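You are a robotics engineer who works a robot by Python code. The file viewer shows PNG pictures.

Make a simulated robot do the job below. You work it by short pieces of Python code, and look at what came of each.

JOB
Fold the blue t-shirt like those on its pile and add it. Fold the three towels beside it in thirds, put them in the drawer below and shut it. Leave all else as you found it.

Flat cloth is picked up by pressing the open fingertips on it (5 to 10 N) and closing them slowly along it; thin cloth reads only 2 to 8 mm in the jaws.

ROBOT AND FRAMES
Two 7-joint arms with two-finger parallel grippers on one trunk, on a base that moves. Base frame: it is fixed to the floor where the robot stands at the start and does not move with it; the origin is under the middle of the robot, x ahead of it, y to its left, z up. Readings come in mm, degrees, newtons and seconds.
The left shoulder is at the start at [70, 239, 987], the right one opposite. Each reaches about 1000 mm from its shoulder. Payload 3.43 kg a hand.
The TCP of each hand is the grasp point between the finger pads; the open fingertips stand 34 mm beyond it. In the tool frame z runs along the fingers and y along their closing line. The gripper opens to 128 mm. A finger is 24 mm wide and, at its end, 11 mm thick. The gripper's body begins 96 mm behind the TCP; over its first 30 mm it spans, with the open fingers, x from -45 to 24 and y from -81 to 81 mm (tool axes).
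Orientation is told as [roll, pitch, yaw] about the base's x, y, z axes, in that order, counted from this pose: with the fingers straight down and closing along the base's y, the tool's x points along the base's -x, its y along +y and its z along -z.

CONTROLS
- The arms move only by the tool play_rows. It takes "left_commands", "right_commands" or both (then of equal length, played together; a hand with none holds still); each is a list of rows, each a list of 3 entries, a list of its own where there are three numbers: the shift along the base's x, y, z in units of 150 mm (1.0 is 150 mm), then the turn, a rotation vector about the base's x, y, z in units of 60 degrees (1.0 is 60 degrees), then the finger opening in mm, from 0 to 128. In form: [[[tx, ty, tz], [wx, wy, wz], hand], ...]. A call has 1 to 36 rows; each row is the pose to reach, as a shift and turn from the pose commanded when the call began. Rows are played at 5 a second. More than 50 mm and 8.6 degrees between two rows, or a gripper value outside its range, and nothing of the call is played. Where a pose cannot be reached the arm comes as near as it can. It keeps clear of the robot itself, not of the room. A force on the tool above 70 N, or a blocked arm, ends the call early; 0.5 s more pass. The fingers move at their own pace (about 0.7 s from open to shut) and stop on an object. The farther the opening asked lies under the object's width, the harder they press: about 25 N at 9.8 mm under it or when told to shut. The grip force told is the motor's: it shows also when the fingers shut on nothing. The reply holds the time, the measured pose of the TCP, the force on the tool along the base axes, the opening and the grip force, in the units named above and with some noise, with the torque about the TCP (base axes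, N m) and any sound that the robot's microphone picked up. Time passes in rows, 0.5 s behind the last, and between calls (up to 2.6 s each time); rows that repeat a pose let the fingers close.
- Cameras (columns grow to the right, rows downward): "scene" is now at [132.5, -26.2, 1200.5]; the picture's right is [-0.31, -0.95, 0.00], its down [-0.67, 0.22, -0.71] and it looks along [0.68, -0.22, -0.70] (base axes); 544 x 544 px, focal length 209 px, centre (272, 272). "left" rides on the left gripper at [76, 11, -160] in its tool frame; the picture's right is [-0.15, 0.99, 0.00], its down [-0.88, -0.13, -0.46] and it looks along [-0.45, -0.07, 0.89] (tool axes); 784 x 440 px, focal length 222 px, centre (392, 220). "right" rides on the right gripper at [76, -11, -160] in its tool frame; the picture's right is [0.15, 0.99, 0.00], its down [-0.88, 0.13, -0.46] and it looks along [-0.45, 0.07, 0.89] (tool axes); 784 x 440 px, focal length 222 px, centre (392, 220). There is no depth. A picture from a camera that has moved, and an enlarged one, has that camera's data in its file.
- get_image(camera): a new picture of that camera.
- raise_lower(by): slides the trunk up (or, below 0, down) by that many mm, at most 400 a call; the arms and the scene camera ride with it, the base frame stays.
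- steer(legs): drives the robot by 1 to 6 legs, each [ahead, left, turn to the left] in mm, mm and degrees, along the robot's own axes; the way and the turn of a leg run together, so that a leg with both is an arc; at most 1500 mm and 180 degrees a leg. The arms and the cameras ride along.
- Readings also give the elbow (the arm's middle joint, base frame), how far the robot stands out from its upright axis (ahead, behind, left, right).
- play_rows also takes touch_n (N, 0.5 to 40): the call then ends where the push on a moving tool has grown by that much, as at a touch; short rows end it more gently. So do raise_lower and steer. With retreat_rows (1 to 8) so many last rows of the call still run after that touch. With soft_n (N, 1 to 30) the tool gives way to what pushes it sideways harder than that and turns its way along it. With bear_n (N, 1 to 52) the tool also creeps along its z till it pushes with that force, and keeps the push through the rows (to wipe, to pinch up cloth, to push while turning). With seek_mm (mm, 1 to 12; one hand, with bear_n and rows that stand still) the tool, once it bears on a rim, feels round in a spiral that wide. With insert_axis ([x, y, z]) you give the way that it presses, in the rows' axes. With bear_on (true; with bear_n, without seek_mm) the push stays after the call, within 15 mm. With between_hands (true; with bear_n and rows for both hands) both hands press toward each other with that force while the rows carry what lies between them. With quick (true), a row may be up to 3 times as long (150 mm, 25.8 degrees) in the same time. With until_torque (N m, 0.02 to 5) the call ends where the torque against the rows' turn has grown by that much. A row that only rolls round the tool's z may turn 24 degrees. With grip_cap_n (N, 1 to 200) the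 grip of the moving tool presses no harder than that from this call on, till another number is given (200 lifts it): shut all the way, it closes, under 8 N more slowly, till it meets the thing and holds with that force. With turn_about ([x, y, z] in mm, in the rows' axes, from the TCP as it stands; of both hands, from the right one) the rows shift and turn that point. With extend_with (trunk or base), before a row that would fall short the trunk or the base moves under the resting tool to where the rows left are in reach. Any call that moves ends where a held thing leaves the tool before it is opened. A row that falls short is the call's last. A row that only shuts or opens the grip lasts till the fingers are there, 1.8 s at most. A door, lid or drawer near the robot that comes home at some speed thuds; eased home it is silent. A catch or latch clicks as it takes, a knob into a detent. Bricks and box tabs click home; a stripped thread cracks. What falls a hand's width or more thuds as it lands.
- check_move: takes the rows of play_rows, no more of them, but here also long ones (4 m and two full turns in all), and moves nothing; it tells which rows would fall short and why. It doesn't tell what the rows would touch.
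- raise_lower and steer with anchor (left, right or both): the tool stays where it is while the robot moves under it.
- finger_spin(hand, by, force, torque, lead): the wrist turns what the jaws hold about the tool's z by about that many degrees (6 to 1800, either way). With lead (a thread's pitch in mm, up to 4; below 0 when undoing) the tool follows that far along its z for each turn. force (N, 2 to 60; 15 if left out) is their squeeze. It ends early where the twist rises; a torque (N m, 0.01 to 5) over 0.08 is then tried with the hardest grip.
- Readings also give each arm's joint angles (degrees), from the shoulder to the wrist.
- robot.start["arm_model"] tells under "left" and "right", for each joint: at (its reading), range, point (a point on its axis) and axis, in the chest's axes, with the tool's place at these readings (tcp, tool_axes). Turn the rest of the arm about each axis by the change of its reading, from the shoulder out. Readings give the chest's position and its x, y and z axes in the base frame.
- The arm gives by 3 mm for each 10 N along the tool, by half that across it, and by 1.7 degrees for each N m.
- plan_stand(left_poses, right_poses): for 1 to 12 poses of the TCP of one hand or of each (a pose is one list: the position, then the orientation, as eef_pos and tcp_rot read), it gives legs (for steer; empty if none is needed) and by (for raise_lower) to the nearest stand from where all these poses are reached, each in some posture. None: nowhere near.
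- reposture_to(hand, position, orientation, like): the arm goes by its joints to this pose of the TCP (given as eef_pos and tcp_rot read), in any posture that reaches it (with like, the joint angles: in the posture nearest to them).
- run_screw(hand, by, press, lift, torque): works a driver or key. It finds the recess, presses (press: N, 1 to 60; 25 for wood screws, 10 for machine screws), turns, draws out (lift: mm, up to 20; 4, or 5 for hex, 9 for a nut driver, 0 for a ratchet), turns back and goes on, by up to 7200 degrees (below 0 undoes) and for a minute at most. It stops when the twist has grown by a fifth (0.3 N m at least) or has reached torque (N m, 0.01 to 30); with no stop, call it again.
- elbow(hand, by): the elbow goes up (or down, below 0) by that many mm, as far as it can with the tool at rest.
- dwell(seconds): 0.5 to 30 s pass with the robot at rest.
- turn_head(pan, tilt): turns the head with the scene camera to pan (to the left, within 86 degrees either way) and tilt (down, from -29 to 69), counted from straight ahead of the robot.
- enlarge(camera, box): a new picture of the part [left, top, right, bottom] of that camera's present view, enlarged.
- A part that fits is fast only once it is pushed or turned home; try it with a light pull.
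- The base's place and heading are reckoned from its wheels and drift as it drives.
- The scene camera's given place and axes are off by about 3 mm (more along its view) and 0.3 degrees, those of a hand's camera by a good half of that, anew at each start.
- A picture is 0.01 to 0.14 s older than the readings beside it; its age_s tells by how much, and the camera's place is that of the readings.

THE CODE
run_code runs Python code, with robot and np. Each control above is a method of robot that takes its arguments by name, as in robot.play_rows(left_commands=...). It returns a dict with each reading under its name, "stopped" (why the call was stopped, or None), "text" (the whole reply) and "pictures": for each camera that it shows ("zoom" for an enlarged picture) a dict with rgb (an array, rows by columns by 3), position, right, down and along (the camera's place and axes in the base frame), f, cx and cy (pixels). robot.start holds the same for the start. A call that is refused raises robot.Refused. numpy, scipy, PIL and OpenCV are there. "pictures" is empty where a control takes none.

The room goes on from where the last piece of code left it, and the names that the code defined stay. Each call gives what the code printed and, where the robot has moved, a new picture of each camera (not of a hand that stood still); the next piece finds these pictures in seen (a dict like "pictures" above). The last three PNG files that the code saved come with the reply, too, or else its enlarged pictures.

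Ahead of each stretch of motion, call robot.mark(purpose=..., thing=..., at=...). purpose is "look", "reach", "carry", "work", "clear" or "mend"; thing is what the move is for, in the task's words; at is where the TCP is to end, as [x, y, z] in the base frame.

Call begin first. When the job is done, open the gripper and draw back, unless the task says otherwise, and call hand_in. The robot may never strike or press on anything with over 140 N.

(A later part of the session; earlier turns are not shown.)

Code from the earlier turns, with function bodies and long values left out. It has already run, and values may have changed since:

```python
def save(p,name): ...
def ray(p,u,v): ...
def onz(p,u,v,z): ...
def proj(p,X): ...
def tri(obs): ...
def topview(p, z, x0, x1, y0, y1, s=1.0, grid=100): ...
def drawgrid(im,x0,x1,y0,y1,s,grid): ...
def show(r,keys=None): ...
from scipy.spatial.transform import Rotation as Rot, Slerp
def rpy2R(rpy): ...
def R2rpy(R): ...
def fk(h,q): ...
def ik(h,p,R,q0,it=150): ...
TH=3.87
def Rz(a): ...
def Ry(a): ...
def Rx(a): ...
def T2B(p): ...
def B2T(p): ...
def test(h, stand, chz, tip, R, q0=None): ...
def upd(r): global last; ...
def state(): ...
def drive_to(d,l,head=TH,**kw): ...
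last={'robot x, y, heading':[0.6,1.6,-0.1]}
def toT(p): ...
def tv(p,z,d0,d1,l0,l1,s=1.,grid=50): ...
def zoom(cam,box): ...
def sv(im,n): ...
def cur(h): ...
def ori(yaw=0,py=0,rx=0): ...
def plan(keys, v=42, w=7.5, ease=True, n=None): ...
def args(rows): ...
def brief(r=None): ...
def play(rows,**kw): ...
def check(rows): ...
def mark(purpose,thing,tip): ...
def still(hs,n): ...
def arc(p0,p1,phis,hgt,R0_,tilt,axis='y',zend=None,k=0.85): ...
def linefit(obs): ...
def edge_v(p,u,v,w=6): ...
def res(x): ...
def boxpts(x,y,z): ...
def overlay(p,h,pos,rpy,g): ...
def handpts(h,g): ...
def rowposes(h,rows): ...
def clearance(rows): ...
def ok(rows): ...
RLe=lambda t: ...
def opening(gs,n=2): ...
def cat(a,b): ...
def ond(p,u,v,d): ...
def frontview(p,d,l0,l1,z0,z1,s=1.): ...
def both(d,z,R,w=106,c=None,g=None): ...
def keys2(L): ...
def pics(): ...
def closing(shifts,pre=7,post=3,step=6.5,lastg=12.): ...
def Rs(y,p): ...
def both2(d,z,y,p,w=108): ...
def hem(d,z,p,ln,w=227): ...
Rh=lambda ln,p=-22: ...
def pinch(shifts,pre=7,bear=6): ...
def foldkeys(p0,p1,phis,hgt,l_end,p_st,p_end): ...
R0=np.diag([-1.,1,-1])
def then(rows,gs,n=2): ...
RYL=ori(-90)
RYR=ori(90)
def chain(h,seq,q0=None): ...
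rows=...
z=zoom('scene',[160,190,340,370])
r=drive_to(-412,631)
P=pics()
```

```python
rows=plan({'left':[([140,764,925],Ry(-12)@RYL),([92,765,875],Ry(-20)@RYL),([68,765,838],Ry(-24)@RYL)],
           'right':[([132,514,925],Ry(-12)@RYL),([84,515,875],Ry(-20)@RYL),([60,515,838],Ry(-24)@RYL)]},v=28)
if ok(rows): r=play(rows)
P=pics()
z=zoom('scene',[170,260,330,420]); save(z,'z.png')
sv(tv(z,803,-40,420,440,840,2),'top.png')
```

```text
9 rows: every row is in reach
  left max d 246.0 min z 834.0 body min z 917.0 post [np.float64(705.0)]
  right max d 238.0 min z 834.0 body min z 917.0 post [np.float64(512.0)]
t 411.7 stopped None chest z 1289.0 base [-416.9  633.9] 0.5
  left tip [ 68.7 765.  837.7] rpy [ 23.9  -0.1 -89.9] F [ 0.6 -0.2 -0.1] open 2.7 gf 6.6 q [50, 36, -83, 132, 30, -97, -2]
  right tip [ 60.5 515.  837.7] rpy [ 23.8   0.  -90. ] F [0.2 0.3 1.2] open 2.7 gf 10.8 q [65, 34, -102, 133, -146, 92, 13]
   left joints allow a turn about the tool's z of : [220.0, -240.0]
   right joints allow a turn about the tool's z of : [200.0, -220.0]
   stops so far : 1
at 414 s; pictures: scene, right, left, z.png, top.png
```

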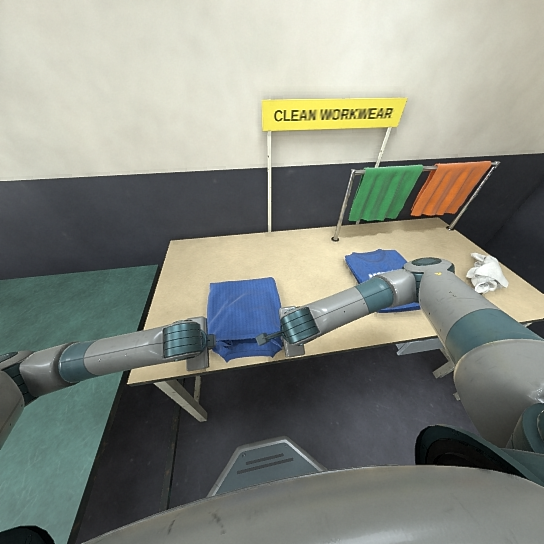

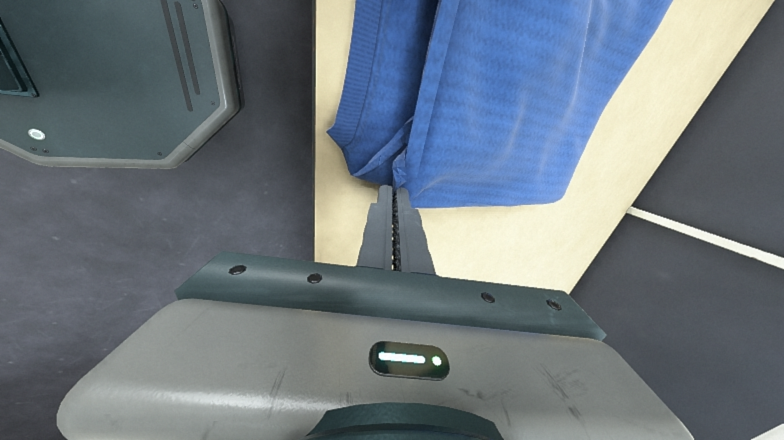

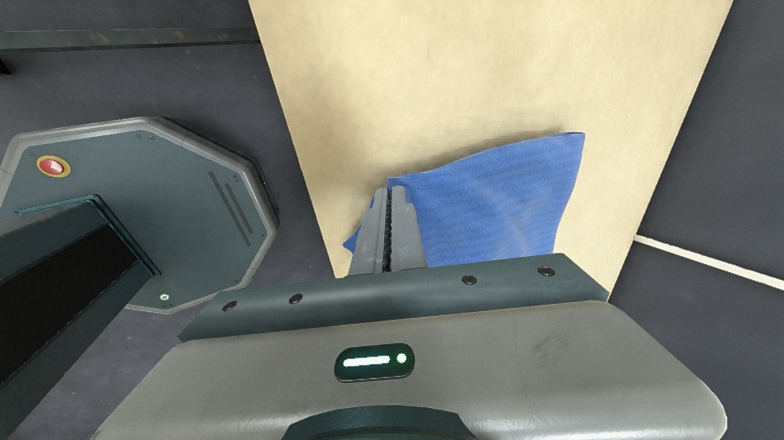

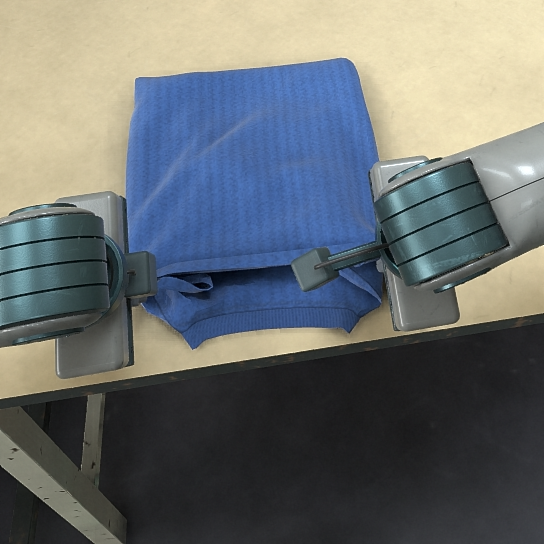

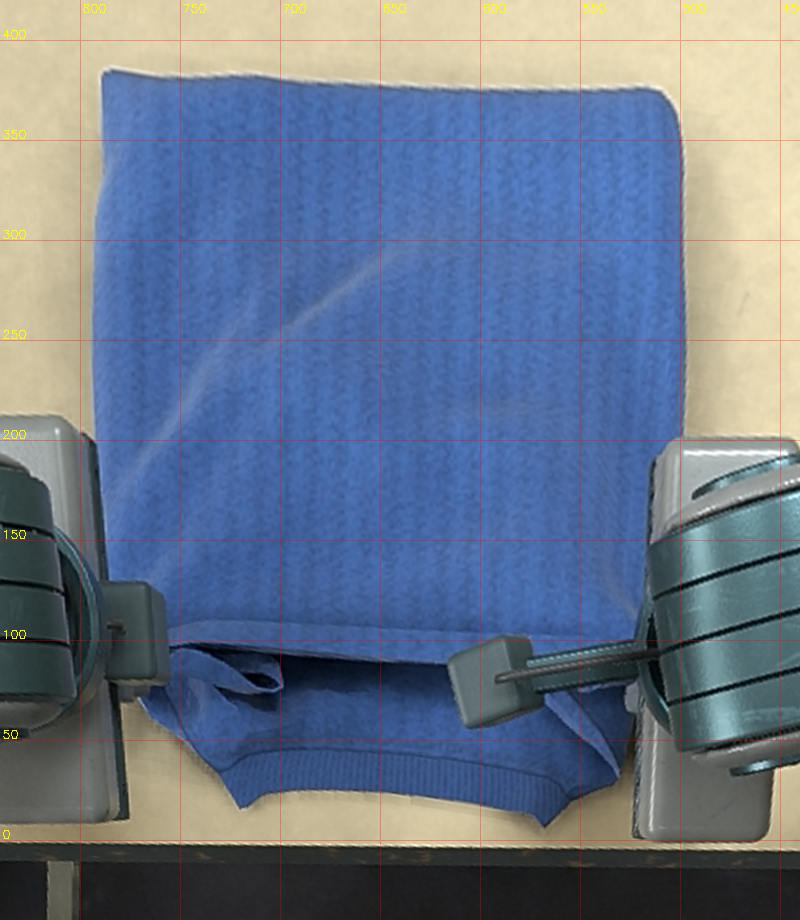

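```python
rows=plan({'left':[([45,765,830],Ry(-22)@RYL),([30,765,820],Ry(-20)@RYL)],
           'right':[([38,515,830],Ry(-22)@RYL),([23,515,820],Ry(-20)@RYL)]},v=16)
rows=then(rows,26,2)
if ok(rows):
    r=play(rows)
    mark('clear','blue t-shirt',[60,760,875])
    rows=plan({'left':[([28,765,845],None,26),([55,760,875],Ry(-12)@RYL,22)],'right':[([21,515,845],None,26),([50,520,875],Ry(-12)@RYL,22)]},v=28)
    if ok(rows): r=play(rows)
P=pics()
z=zoom('scene',[170,260,330,420]); save(z,'z.png')
sv(tv(z,803,-40,420,440,840,2),'top.png')
sv(tv(P['right'],806,-40,200,460,800,2.5),'top2.png')
```

```text
7 rows: every row is in reach
  left max d 85.0 min z 812.0 body min z 898.0 post [np.float64(801.0)]
  right max d 77.0 min z 812.0 body min z 898.0 post [np.float64(639.0)]
t 419.6 stopped None chest z 1289.0 base [-416.9  633.9] 0.5
  left tip [ 30.  764.7 820.1] rpy [ 20.2  -0.1 -89.9] F [-0.  -0.2  0.3] open 25.7 gf 0.0 q [48, 36, -84, 134, 31, -99, 0]
  right tip [ 22.6 514.8 819.5] rpy [ 20.2   0.  -90. ] F [0.4 0.9 0.9] open 25.7 gf 0.1 q [62, 34, -102, 135, -146, 93, 15]
   left_mean force : [0.09, -0.13, 0.31]
   right_mean force : [0.26, 0.78, 0.97]
   left joints allow a turn about the tool's z of : [220.0, -220.0]
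   right joints allow a turn about the tool's z of : [200.0, -220.0]
   stops so far : 1
5 rows: every row is in reach
  left max d 107.0 min z 823.0 body min z 909.0 post [np.float64(782.0)]
  right max d 102.0 min z 822.0 body min z 909.0 post [np.float64(622.0)]
t 421.8 stopped None chest z 1288.6 base [-416.9  633.9] 0.5
  left tip [ 54.9 760.4 874.8] rpy [ 12.    0.1 -90.3] F [-0.8 -0.3 -0.2] open 23.0 gf 0.0 q [55, 35, -76, 130, 51, -102, -4]
  right tip [ 50.7 520.3 875.6] rpy [ 12.    0.1 -90. ] F [-0.5  0.5 -0.2] open 22.6 gf 0.0 q [70, 34, -95, 131, -125, 90, 8]
   left joints allow a turn about the tool's z of : [210.0, -190.0]
   right joints allow a turn about the tool's z of : [180.0, -210.0]
   stops so far : 1
at 422 s; pictures: scene, right, left, z.png, top.png, top2.png
```

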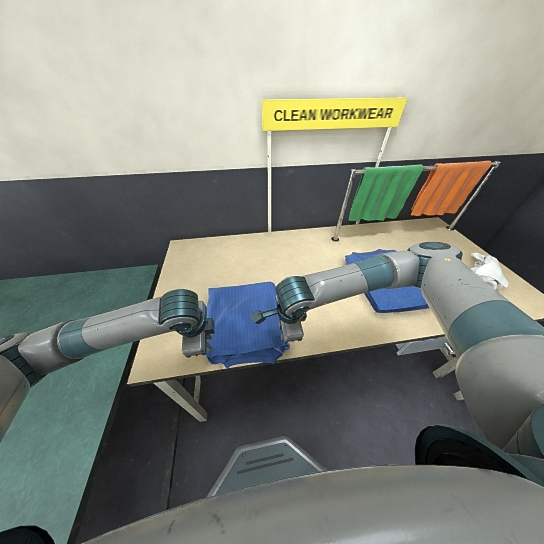

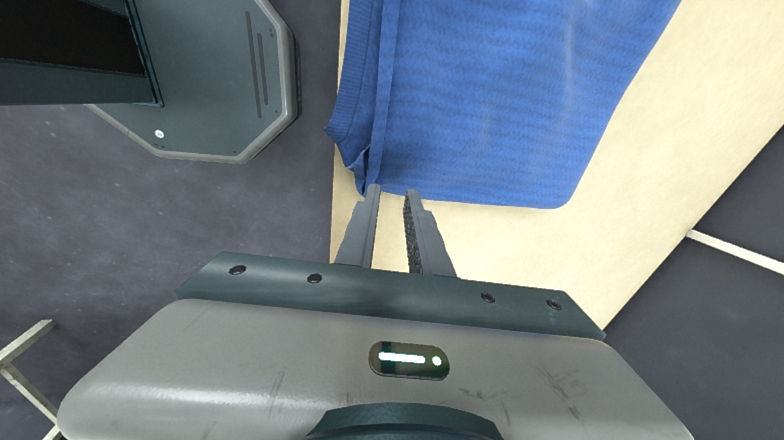

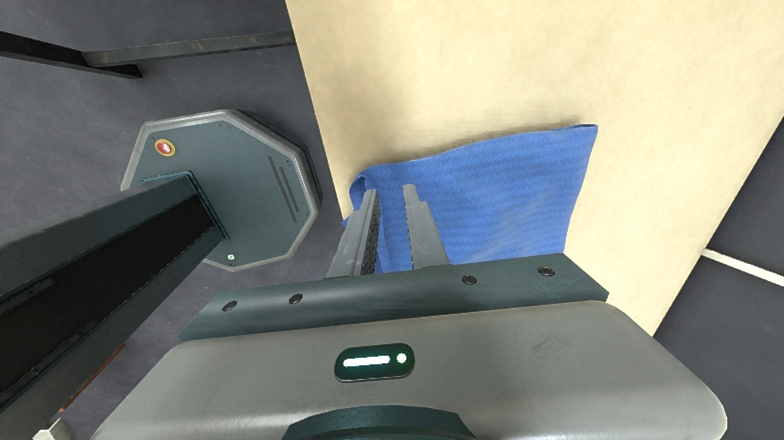

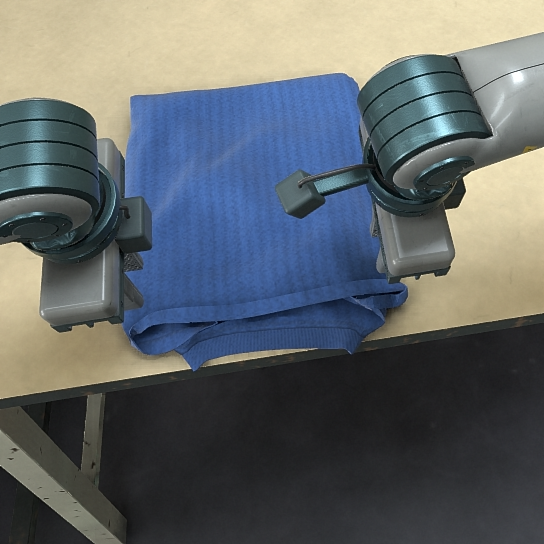

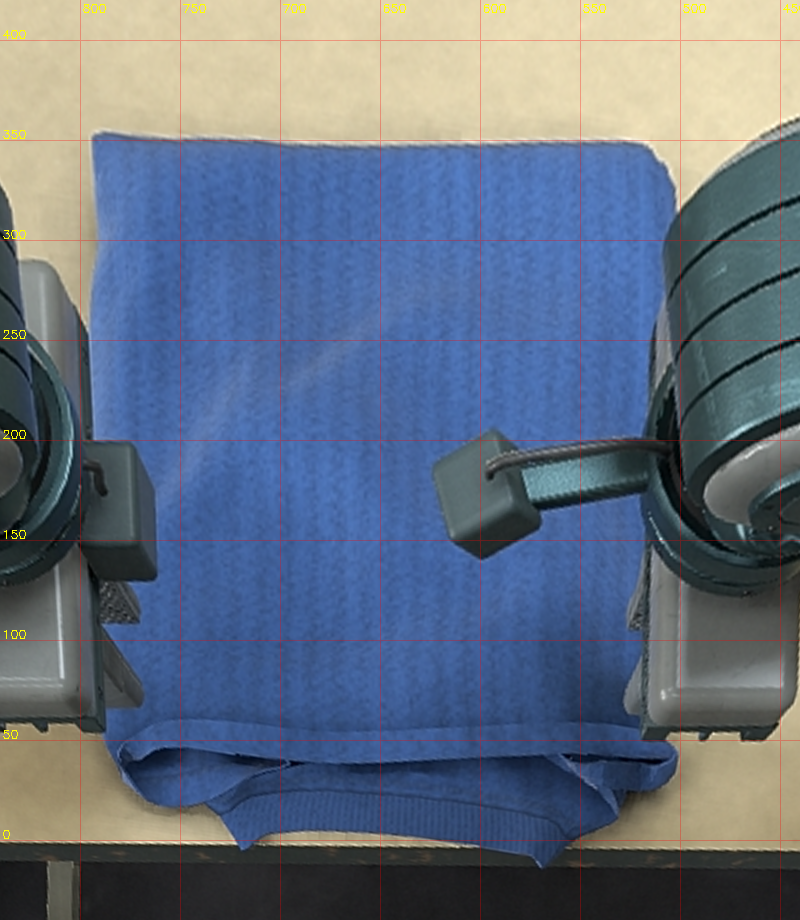

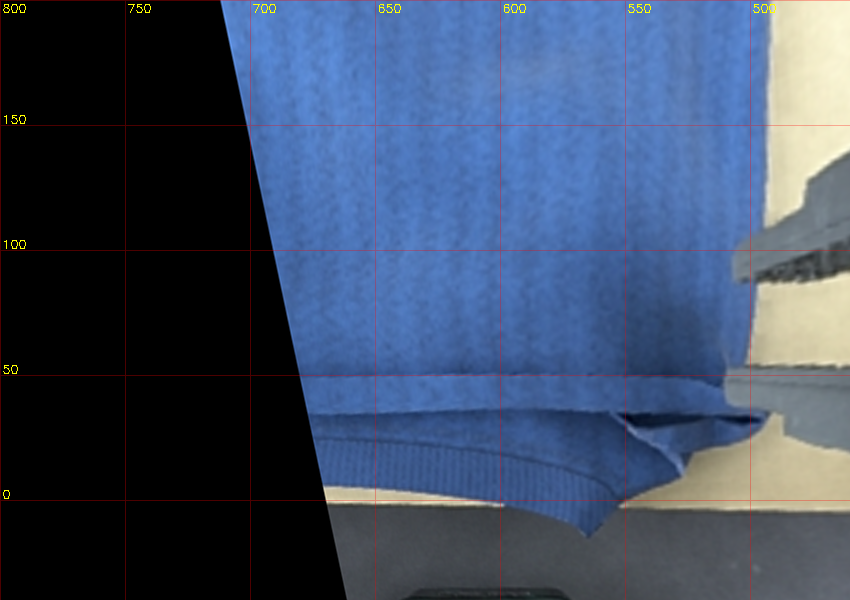

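```python
mark('reach','blue t-shirt',[92,747,812])
rows=plan({'left':[([85,750,862],Ry(-3)@RYL,14),([93,747,826],RYL,14)],'right':[([82,533,862],Ry(-3)@RYL,14),([90,537,826],RYL,14)]},v=25)
if ok(rows):
    r=play(rows)
    mark('work','blue t-shirt',[28,747,806])
    pl,pr=cur('left')[0],cur('right')[0]
    rows=cat(still(['left','right'],8),plan({'left':[(pl+[-64,0,0],None)],'right':[(pr+[-62,0,0],None)]},v=11))
    if ok(rows): r=play(rows,bear_n=4)
P=pics()
z=zoom('scene',[170,270,330,430]); save(z,'z.png')
sv(tv(z,803,-120,340,440,840,2),'top.png')
```

```text
5 rows: every row is in reach
  left max d 174.0 min z 826.0 body min z 920.0 post [np.float64(731.0)]
  right max d 171.0 min z 826.0 body min z 920.0 post [np.float64(578.0)]
t 424.1 stopped None chest z 1289.1 base [-416.9  633.9] 0.5
  left tip [ 92.8 746.9 826.2] rpy [ -0.1   0.3 -90. ] F [-0.2 -0.3  0.2] open 12.9 gf 0.1 q [56, 30, -76, 111, 61, -96, -15]
  right tip [ 90.5 536.5 825.2] rpy [  0.1  -0.2 -90. ] F [0.2 0.7 0.2] open 12.1 gf 0.0 q [69, 30, -94, 111, -113, 84, -6]
   left joints allow a turn about the tool's z of : [170.0, -200.0]
   right joints allow a turn about the tool's z of : [200.0, -170.0]
   stops so far : 1
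16 rows: every row is in reach
  left max d 174.0 min z 826.0 body min z 920.0 post [np.float64(730.0)]
  right max d 171.0 min z 825.0 body min z 919.0 post [np.float64(578.0)]
t 428.1 stopped None chest z 1289.2 base [-416.9  633.9] 0.5
  left tip [ 29.1 747.4 814.3] rpy [ -0.    0.2 -90. ] F [ 1.4 -0.3  2.1] open 12.9 gf 0.2 q [52, 32, -78, 121, 57, -98, -8]
  right tip [ 28.2 536.3 807.8] rpy [  0.2  -0.1 -90.1] F [1.1 0.6 2.5] open 11.7 gf 0.1 q [65, 31, -96, 120, -119, 85, 2]
   left joints allow a turn about the tool's z of : [190.0, -190.0]
   right joints allow a turn about the tool's z of : [190.0, -190.0]
   stops so far : 1
at 429 s; pictures: scene, right, left, z.png, top.png
```

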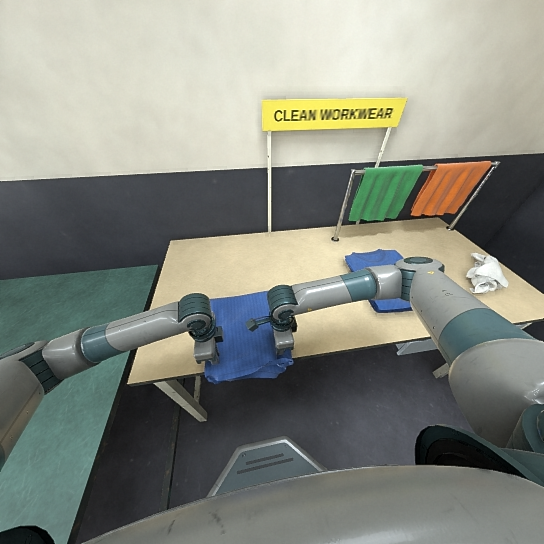

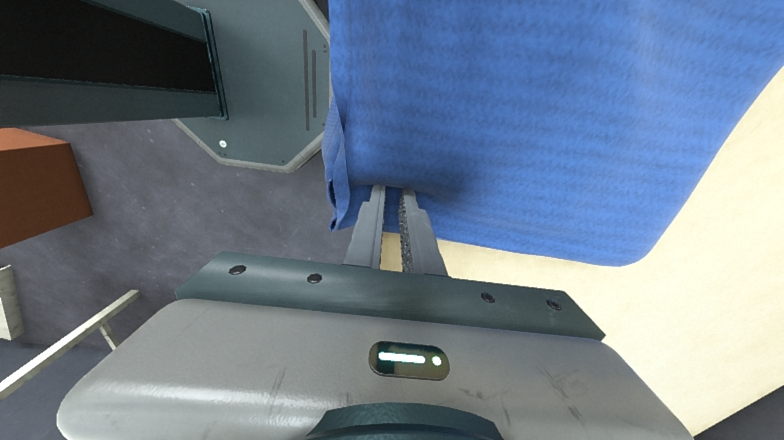

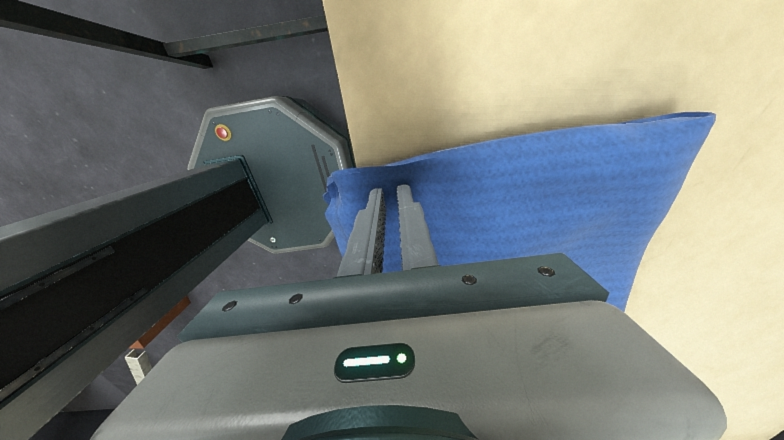

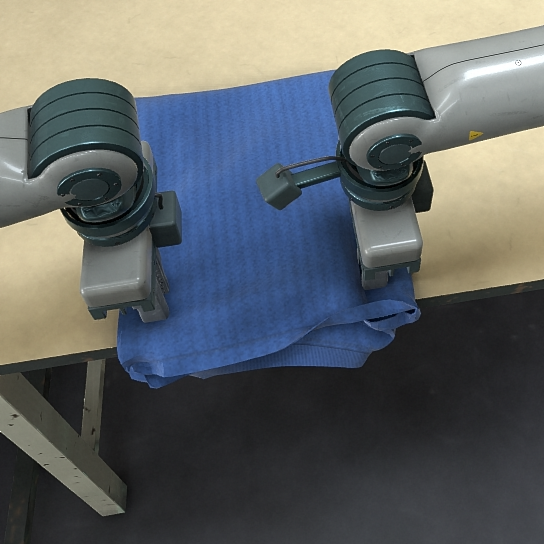

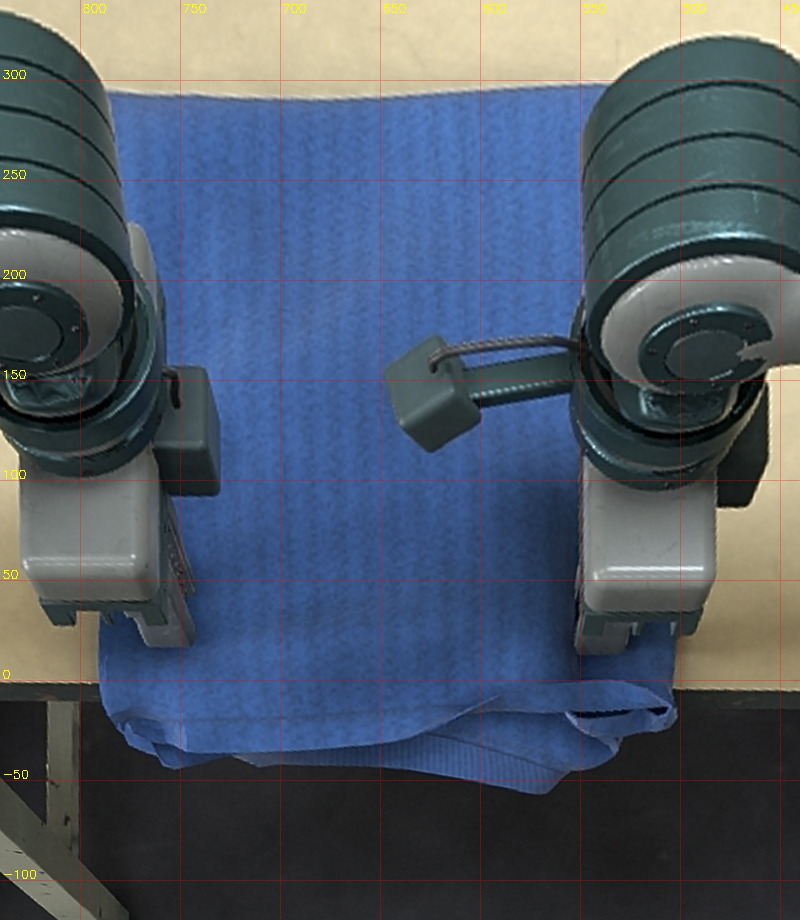

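```python
sv(tv(P['right'],806,-80,80,470,690,4),'top.png')
sv(tv(P['left'],806,-80,80,660,840,4),'top2.png')
z=zoom('scene',[195,340,305,400]); save(z,'z.png')
```

```text
at 429 s; pictures: top.png, top2.png, z.png
```

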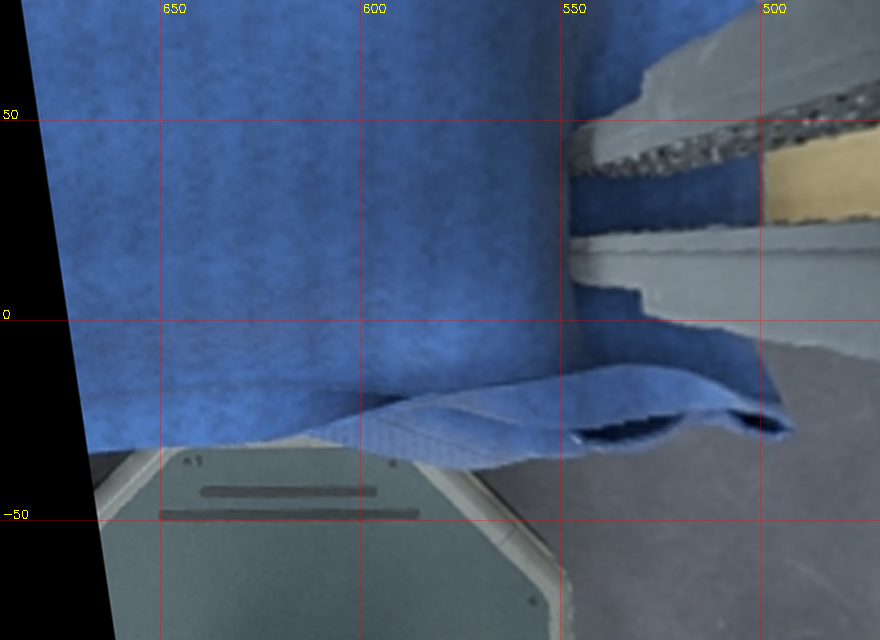

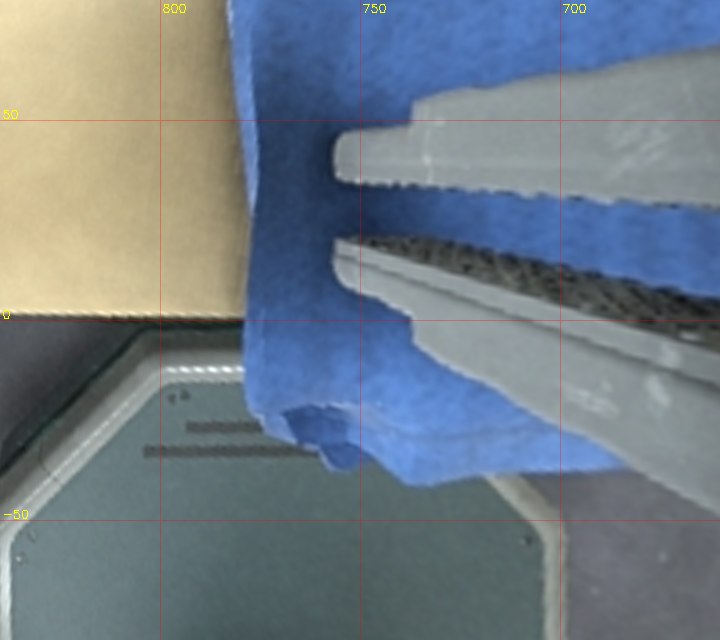

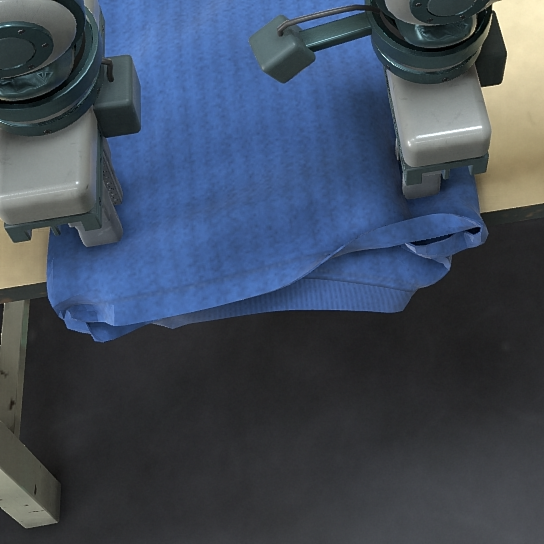

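```python
for chz in (1200,1120,1040):
  for sd in (-520,-580):
    print(chz,sd)
    q=np.array([32,25,-122,107,-65,-100,21.])
    for tip,t in (([-80,748,790],-100),([-4,748,790],-102),([-4,748,806],-90),([70,748,880],-70),([150,748,960],-50)):
        q,e,a,el=test('left',(sd,640),chz,tip,Ry(t)@RYL,q)
        print('    ',tip,t,np.round(q),e,a,np.round(el))
```

```text
1200 -520
     [-80, 748, 790] -100 [  31.   28. -115.  112.  -77. -110.   12.] 0.0 0.0 [-258. 1054.  857.]
     [-4, 748, 790] -102 [  39.   26. -116.  106.  -69. -108.   19.] 0.2 0.0 [-206. 1044.  886.]
     [-4, 748, 806] -90 [  43.   29. -115.  119.  -57. -107.   13.] 0.0 0.0 [-192. 1060.  907.]
     [70, 748, 880] -70 [  59.   32. -102.  133.  -17. -103.    7.] 0.0 0.0 [-124. 1080. 1002.]
     [150, 748, 960] -50 [ 75.  33. -84. 125.  29. -94.  -4.] 0.0 0.0 [ -82. 1084. 1107.]
1200 -580
     [-80, 748, 790] -100 [  38.   27. -115.  109.  -69. -108.   17.] 0.0 0.0 [-277. 1049.  880.]
     [-4, 748, 790] -102 [  45.   25. -116.  101.  -62. -105.   25.] 0.1 0.0 [-234. 1035.  909.]
     [-4, 748, 806] -90 [  49.   28. -115.  114.  -49. -103.   19.] 0.0 0.0 [-220. 1056.  935.]
     [70, 748, 880] -70 [  66.   32. -104.  125.  -11.  -95.   11.] 0.0 0.0 [-164. 1079. 1039.]
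     [150, 748, 960] -50 [ 82.  32. -91. 114.  32. -84.  -3.] 0.0 0.0 [-131. 1078. 1147.]
1120 -520
     [-80, 748, 790] -100 [  34.   30. -113.  126.  -79. -110.   -0.] 0.0 0.0 [-244. 1067.  792.]
     [-4, 748, 790] -102 [  43.   29. -113.  120.  -69. -108.    8.] 0.0 0.0 [-192. 1063.  829.]
     [-4, 748, 806] -90 [  45.   31. -109.  131.  -56. -109.    2.] 0.0 0.0 [-184. 1072.  842.]
     [70, 748, 880] -70 [  59.   32.  -88.  141.  -10. -108.   -5.] 0.0 0.0 [-120. 1077.  926.]
     [150, 748, 960] -50 [  73.   30.  -67.  126.   34. -105.  -14.] 0.0 0.0 [ -75. 1065. 1018.]
1120 -580
     [-80, 748, 790] -100 [  41.   30. -112.  123.  -70. -108.    6.] 0.0 0.0 [-264. 1067.  820.]
     [-4, 748, 790] -102 [  49.   29. -113.  115.  -61. -105.   15.] 0.2 0.0 [-220. 1059.  857.]
     [-4, 748, 806] -90 [  53.   31. -109.  126.  -47. -105.    9.] 0.0 0.0 [-209. 1072.  879.]
     [70, 748, 880] -70 [ 69.  33. -94. 132.  -3. -99.   3.] 0.0 0.0 [-158. 1085.  981.]
     [150, 748, 960] -50 [ 83.  31. -79. 115.  38. -91. -11.] 0.2 0.0 [-128. 1074. 1080.]
1040 -520
     [-80, 748, 790] -100 [  36.   30. -109.  139.  -79. -110.  -13.] 0.0 0.0 [-230. 1065.  720.]
     [-4, 748, 790] -102 [  46.   31. -109.  132.  -67. -109.   -3.] 0.0 0.0 [-177. 1072.  768.]
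     [-4, 748, 806] -90 [  46.   30. -100.  142.  -53. -110.  -11.] 1.4 0.3 [-176. 1069.  767.]
     [70, 748, 880] -70 [  42.   20.  -54.  142.  -12. -113.  -39.] 19.3 3.2 [-156. 1002.  750.]
     [150, 748, 960] -50 [  48.  -21.   -2.  125.  -33. -113. -107.] 70.2 10.9 [-128.  726.  800.]
1040 -580
     [-80, 748, 790] -100 [  44.   31. -108.  135.  -68. -109.   -6.] 0.0 0.0 [-249. 1072.  757.]
     [-4, 748, 790] -102 [  54.   31. -109.  126.  -58. -106.    5.] 0.0 0.0 [-205. 1073.  805.]
     [-4, 748, 806] -90 [  56.   32. -102.  136.  -42. -107.   -1.] 0.0 0.0 [-197. 1077.  820.]
     [70, 748, 880] -70 [  70.   32.  -81.  136.    5. -104.   -6.] 0.0 0.0 [-149. 1080.  918.]
     [150, 748, 960] -50 [  83.   28.  -66.  114.   42. -100.  -20.] 0.0 0.0 [-118. 1056. 1008.]
at 429 s; pictures: none, as the robot has not moved
```

```python
def RC(h,t,yw=10): return Ry(t+90)@Rz(-yw if h=='left' else yw)@Ry(-90)@(RYL if h=='left' else RYR)
st=(-545,638);chz=1289
Q={}
for h,l in (('left',748),('right',533)):
    q=np.array([32,25,-122,107,-65,-100,21.])
    for tip,t in (([-90,l,795],-96),([-4,l,790],-100),([-4,l,806],-90),([70,l,880],-70),([150,l,1000],-50),([150,l,1170],-30)):
        q,e,a,el=test(h,st,chz,tip,RC(h,t),q); Q.setdefault(h,q.copy())
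        print(h,tip,t,np.round(q),e,a,np.round(el))
qa,e,a,el=test('right',(-417,634),chz,[16,536,880],RYL,last['right_joint angles']);print(qa,e)
for f in np.linspace(0,1,11):
    q=qa+(Q['right']-qa)*f
    p,R_,pts,axs=fk('right',q); off=np.array([st[0]+5,st[1],chz])
    X=p+off+handpts('right',30)@R_.T
    print(round(f,1),(p+off+34*R_[:,2]).round(),'hand d',X[:,0].min().round(),X[:,0].max().round(),'l',X[:,1].min().round(),X[:,1].max().round(),'z',X[:,2].min().round())
```

```text
left [-90, 748, 795] -96 [  34.   29. -122.  101.  -73. -101.   28.] 0.1 0.0 [-270. 1061.  958.]
left [-4, 748, 790] -100 [  40.   26. -121.   90.  -68.  -97.   36.] 0.2 0.0 [-232. 1041.  974.]
left [-4, 748, 806] -90 [  44.   30. -121.  103.  -60.  -93.   30.] 0.0 0.0 [-219. 1067. 1000.]
left [70, 748, 880] -70 [  62.   36. -115.  121.  -25.  -82.   22.] 0.1 0.0 [-158. 1104. 1106.]
left [150, 748, 1000] -50 [  87.   37. -107.  120.   25.  -67.    9.] 0.0 0.0 [-116. 1114. 1263.]
left [150, 748, 1170] -30 [ 110.   35. -100.  108.   80.  -68.  -17.] 0.0 0.0 [-127. 1101. 1410.]
right [-90, 533, 795] -96 [  34.   28. -122.  101.  -73. -101.   27.] 0.1 0.0 [-270.  220.  957.]
right [-4, 533, 790] -100 [  40.   26. -121.   90.  -68.  -97.   36.] 0.2 0.0 [-232.  240.  973.]
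right [-4, 533, 806] -90 [  44.   29. -121.  103.  -59.  -93.   30.] 0.0 0.0 [-218.  213.  999.]
right [70, 533, 880] -70 [  62.   35. -115.  121.  -25.  -82.   22.] 0.1 0.0 [-157.  176. 1105.]
right [150, 533, 1000] -50 [  87.   37. -107.  120.   25.  -67.    9.] 0.0 0.0 [-114.  166. 1262.]
right [150, 533, 1170] -30 [ 109.   35. -100.  107.   80.  -68.  -16.] 0.0 0.0 [-125.  179. 1409.]
[  70.3   31.7  -92.   126.2 -110.6   89.9    4.8] 0.1
0.0 [-112.  540.  880.] hand d -193.0 -31.0 l 492.0 638.0 z 880.0
0.1 [-161.  614.  850.] hand d -224.0 -48.0 l 495.0 661.0 z 842.0
0.2 [-199.  682.  844.] hand d -251.0 -66.0 l 500.0 695.0 z 828.0
0.3 [-216.  738.  853.] hand d -268.0 -84.0 l 507.0 750.0 z 832.0
0.4 [-210.  777.  868.] hand d -272.0 -92.0 l 514.0 787.0 z 835.0
0.5 [-185.  795.  879.] hand d -263.0 -93.0 l 521.0 800.0 z 814.0
0.6 [-148.  787.  879.] hand d -259.0 -96.0 l 513.0 793.0 z 794.0
0.7 [-110.  754.  866.] hand d -280.0 -94.0 l 494.0 761.0 z 770.0
0.8 [-82. 696. 844.] hand d -307.0 -70.0 l 473.0 706.0 z 744.0
0.9 [-74. 620. 817.] hand d -335.0 -66.0 l 433.0 631.0 z 718.0
1.0 [-90. 533. 795.] hand d -364.0 -85.0 l 398.0 556.0 z 695.0
at 429 s; pictures: none, as the robot has not moved
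```

```python
pr=cur('right')[0]
mark('work','blue t-shirt',pr+[-13,0,0])
rows=cat(still(['right'],1),plan({'right':[(pr+[-13,0,0],None)]},v=7))
if ok(rows): r=play(rows,bear_n=4)
mark('reach','blue t-shirt',[-90,490,800])
rows=plan({'left':[([30,752,850],None,20),([32,850,885],None,60)],'right':[([16,535,850],None,20),([18,495,885],None,60)]},v=36)
if ok(rows):
    r=play(rows)
    r=drive_to(-545,638); brief(r)
P=pics()
z=zoom('scene',[190,270,320,400]); save(z,'z.png')
sv(frontview(z,-30,470,820,700,860,2.6),'front.png')
```

```text
5 rows: every row is in reach
  right max d 109.0 min z 808.0 body min z 902.0 post [np.float64(626.0)]
t 430.6 stopped None chest z 1289.2 base [-416.9  633.9] 0.5
  left tip [ 29.1 747.3 814.4] rpy [ -0.    0.2 -90. ] F [ 0.9 -0.3  1.7] open 12.9 gf 0.0 q [52, 32, -78, 121, 57, -98, -8]
  right tip [ 15.7 536.9 807. ] rpy [ -0.1   0.2 -90. ] F [2.  0.3 4.3] open 11.7 gf 1.2 q [64, 31, -96, 122, -119, 86, 3]
   right joints allow a turn about the tool's z of : [190.0, -200.0]
   stops so far : 1
6 rows: every row is in reach
  left max d 113.0 min z 829.0 body min z 923.0 post [np.float64(770.0)]
  right max d 99.0 min z 825.0 body min z 919.0 post [np.float64(610.0)]
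t 432.5 stopped None chest z 1289.1 base [-416.9  633.9] 0.5
  left tip [ 31.6 850.  883.8] rpy [  0.   0. -90.] F [-0.4 -0.6  0. ] open 60.1 gf 0.0 q [55, 47, -71, 129, 67, -98, -14]
  right tip [ 17.3 494.9 883.7] rpy [ -0.1   0.1 -90.1] F [0.  0.7 0.1] open 60.1 gf 0.0 q [70, 38, -91, 130, -110, 90, 2]
   left joints allow a turn about the tool's z of : [160.0, -190.0]
   right joints allow a turn about the tool's z of : [180.0, -180.0]
   stops so far : 1
t 434.6 stopped None chest z 1289.1 base [-546.7  639.4] 0.0
  left tip [-95.2 849.4 883.5] rpy [  0.    0.1 -90.6] F [-0.  -0.2 -0.1] open 60.1 gf 0.0 q [55, 47, -71, 129, 67, -98, -14]
  right tip [-113.6  494.3  883.1] rpy [ -0.2   0.  -90.7] F [ 0.   0.2 -0.7] open 60.1 gf 0.1 q [70, 38, -91, 129, -110, 90, 2]
   stops so far : 1
at 435 s; pictures: scene, right, left, z.png, front.png
```

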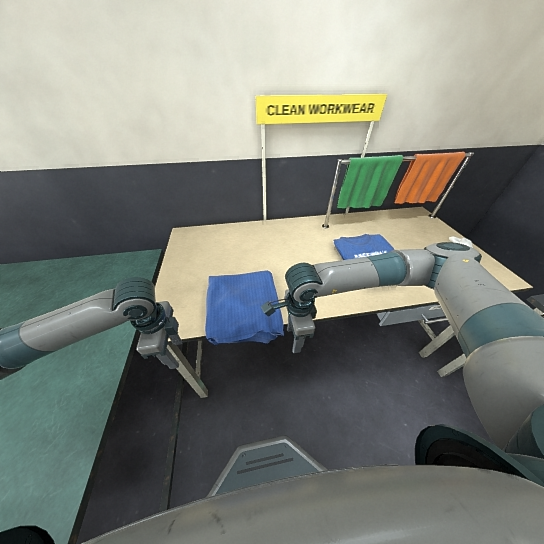

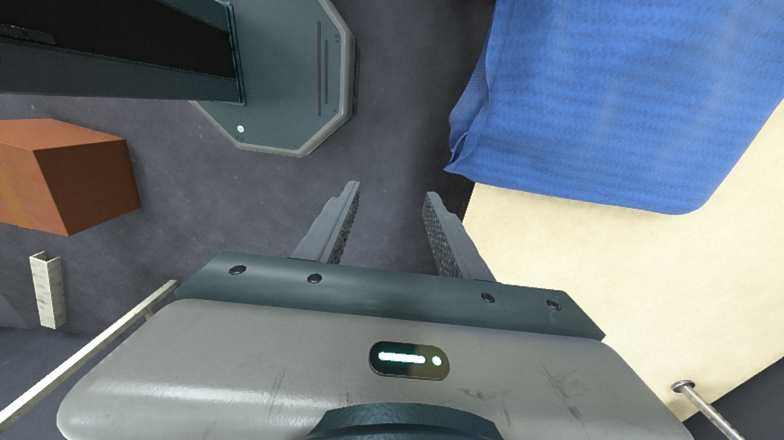

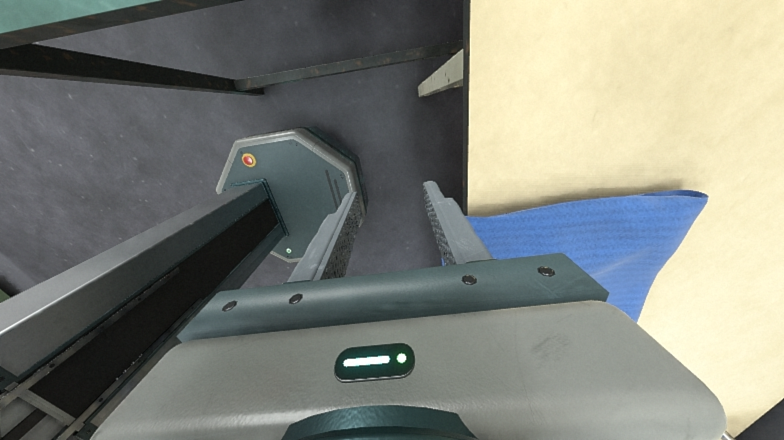

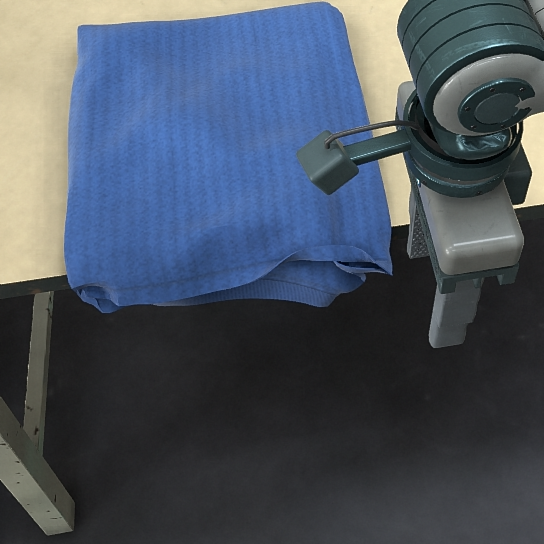

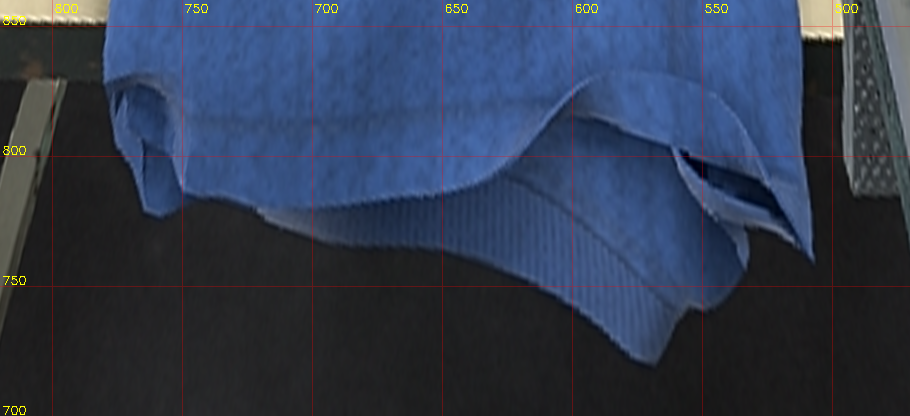

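```python
import copy
p1=toT(P['scene']); p2=dict(p1); p2['position']=np.array(p1['position'])+np.array([460,-20,0])
print('green corner',tri([(p1,160,250),(p2,135,323)]))
def R2rpy(R_): return Rot.from_matrix(R_@R0.T).as_euler('xyz',degrees=True)
def repost(h,tip,R_,like):
    pos=T2B(np.array(tip,float)-34*R_[:,2]); o=R2rpy(Rz(TH)@R_)
    r=upd(robot.reposture_to(hand=h,position=[float(x) for x in pos],orientation=[float(x) for x in o],like=[float(x) for x in like])); brief(r); return r
qt,e,a,el=test('right',(-547,639),1289,[-95,490,805],RC('right',-96),Q['right']); print(qt,e,a)
qa=np.array(last['right_joint angles'],float)
for f in np.linspace(0,1,11):
    q=qa+(qt-qa)*f
    p,R_,pts,axs=fk('right',q); off=np.array([-542,639,1289])
    X=p+off+handpts('right',60)@R_.T
    print(round(f,1),(p+off+34*R_[:,2]).round(),'hand d',X[:,0].min().round(),X[:,0].max().round(),'l',X[:,1].min().round(),X[:,1].max().round(),'z',X[:,2].min().round())
```

```text
green corner (array([ 588.5, 1067.3,  764.1]), [np.float64(4.770267419627784), np.float64(4.770267419627668)])
[  35.    34.  -123.1  104.   -74.5 -101.1   29.4] 0.0 0.0
0.0 [-117.  500.  887.] hand d -199.0 -36.0 l 452.0 598.0 z 886.0
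0.1 [-161.  574.  856.] hand d -227.0 -51.0 l 454.0 621.0 z 846.0
0.2 [-195.  642.  849.] hand d -252.0 -68.0 l 459.0 658.0 z 829.0
0.3 [-210.  698.  857.] hand d -268.0 -84.0 l 466.0 714.0 z 828.0
0.4 [-203.  736.  870.] hand d -271.0 -94.0 l 473.0 750.0 z 835.0
0.5 [-179.  752.  880.] hand d -264.0 -95.0 l 479.0 762.0 z 818.0
0.6 [-144.  743.  880.] hand d -260.0 -98.0 l 470.0 753.0 z 798.0
0.7 [-108.  709.  868.] hand d -284.0 -89.0 l 452.0 719.0 z 776.0
0.8 [-83. 651. 848.] hand d -312.0 -70.0 l 429.0 662.0 z 750.0
0.9 [-77. 576. 824.] hand d -339.0 -68.0 l 390.0 587.0 z 726.0
1.0 [-95. 490. 805.] hand d -369.0 -89.0 l 355.0 513.0 z 705.0
at 435 s; pictures: none, as the robot has not moved
```

```python
r=repost('right',[-95,490,805],RC('right',-96),qt)
rows=plan({'left':[([-85,830,860],RC('left',-35,4),70),([-80,785,820],RC('left',-70,8),90),([-80,760,795],RC('left',-96),104)],
           'right':[([-90,500,800],None,70),([-85,515,795],None,90),([-80,524,790],None,104)]},v=40,w=8)
if ok(rows): r=play(rows)
```

```text
t 440.5 stopped None chest z 1289.4 base [-546.6  639.3] 0.0
  left tip [-95.8 849.5 883.9] rpy [  0.    0.1 -90.6] F [-0.2 -0.4  0. ] open 60.1 gf 0.1 q [55, 47, -71, 129, 67, -98, -14]
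  right tip [-95.  490.1 804.7] rpy [-95.7   0.9  99.8] F [-1.7  3.3  3.8] open 60.1 gf 0.2 q [32, 35, -118, 104, -77, -98, 28]
   stops so far : 1
14 rows: every row is in reach
  left max d -23.0 min z 695.0 body min z 695.0 post [np.float64(933.0)]
  right max d -72.0 min z 690.0 body min z 690.0 post [np.float64(787.0)]
t 444.0 stopped None chest z 1289.7 base [-546.6  639.3] 0.0
  left tip [-80.2 759.8 794.8] rpy [  95.8    0.8 -100.2] F [-0.3  0.6 -1.2] open 104.1 gf 0.1 q [17, 36, -95, 101, -85, -81, 26]
  right tip [-80.1 523.7 790.4] rpy [-95.7   1.   99.8] F [-1.7  2.6  4.3] open 104.1 gf 0.1 q [30, 31, -114, 100, -76, -95, 27]
   left joints allow a turn about the tool's z of : [200.0, -140.0]
   right joints allow a turn about the tool's z of : [140.0, -200.0]
   stops so far : 1
at 444 s; pictures: scene, right, left
```

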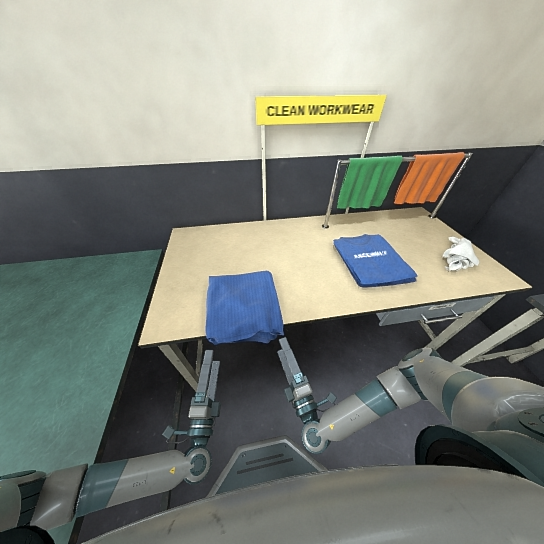

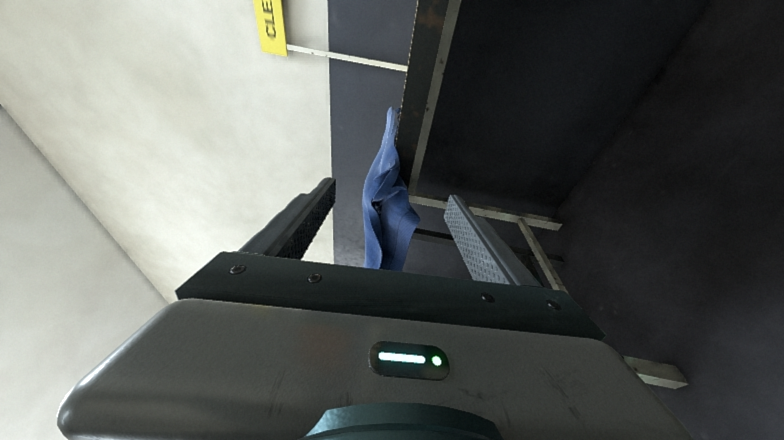

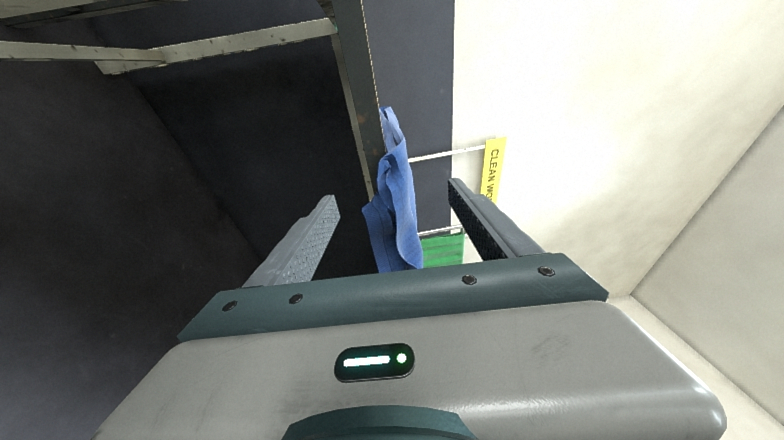

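```python
zl=zoom('left',[300,90,480,290]); zr=zoom('right',[300,90,480,290])
a=frontview(zl,-25,640,820,720,860,4.5); b=frontview(zr,-25,460,640,720,860,4.5)
sv(a,'fl.png'); sv(b,'fr.png')
zs=zoom('scene',[190,255,300,365]); sv(tv(zs,803,-90,330,450,830,2.2),'top.png')
```

```text
at 444 s; pictures: fl.png, fr.png, top.png
```

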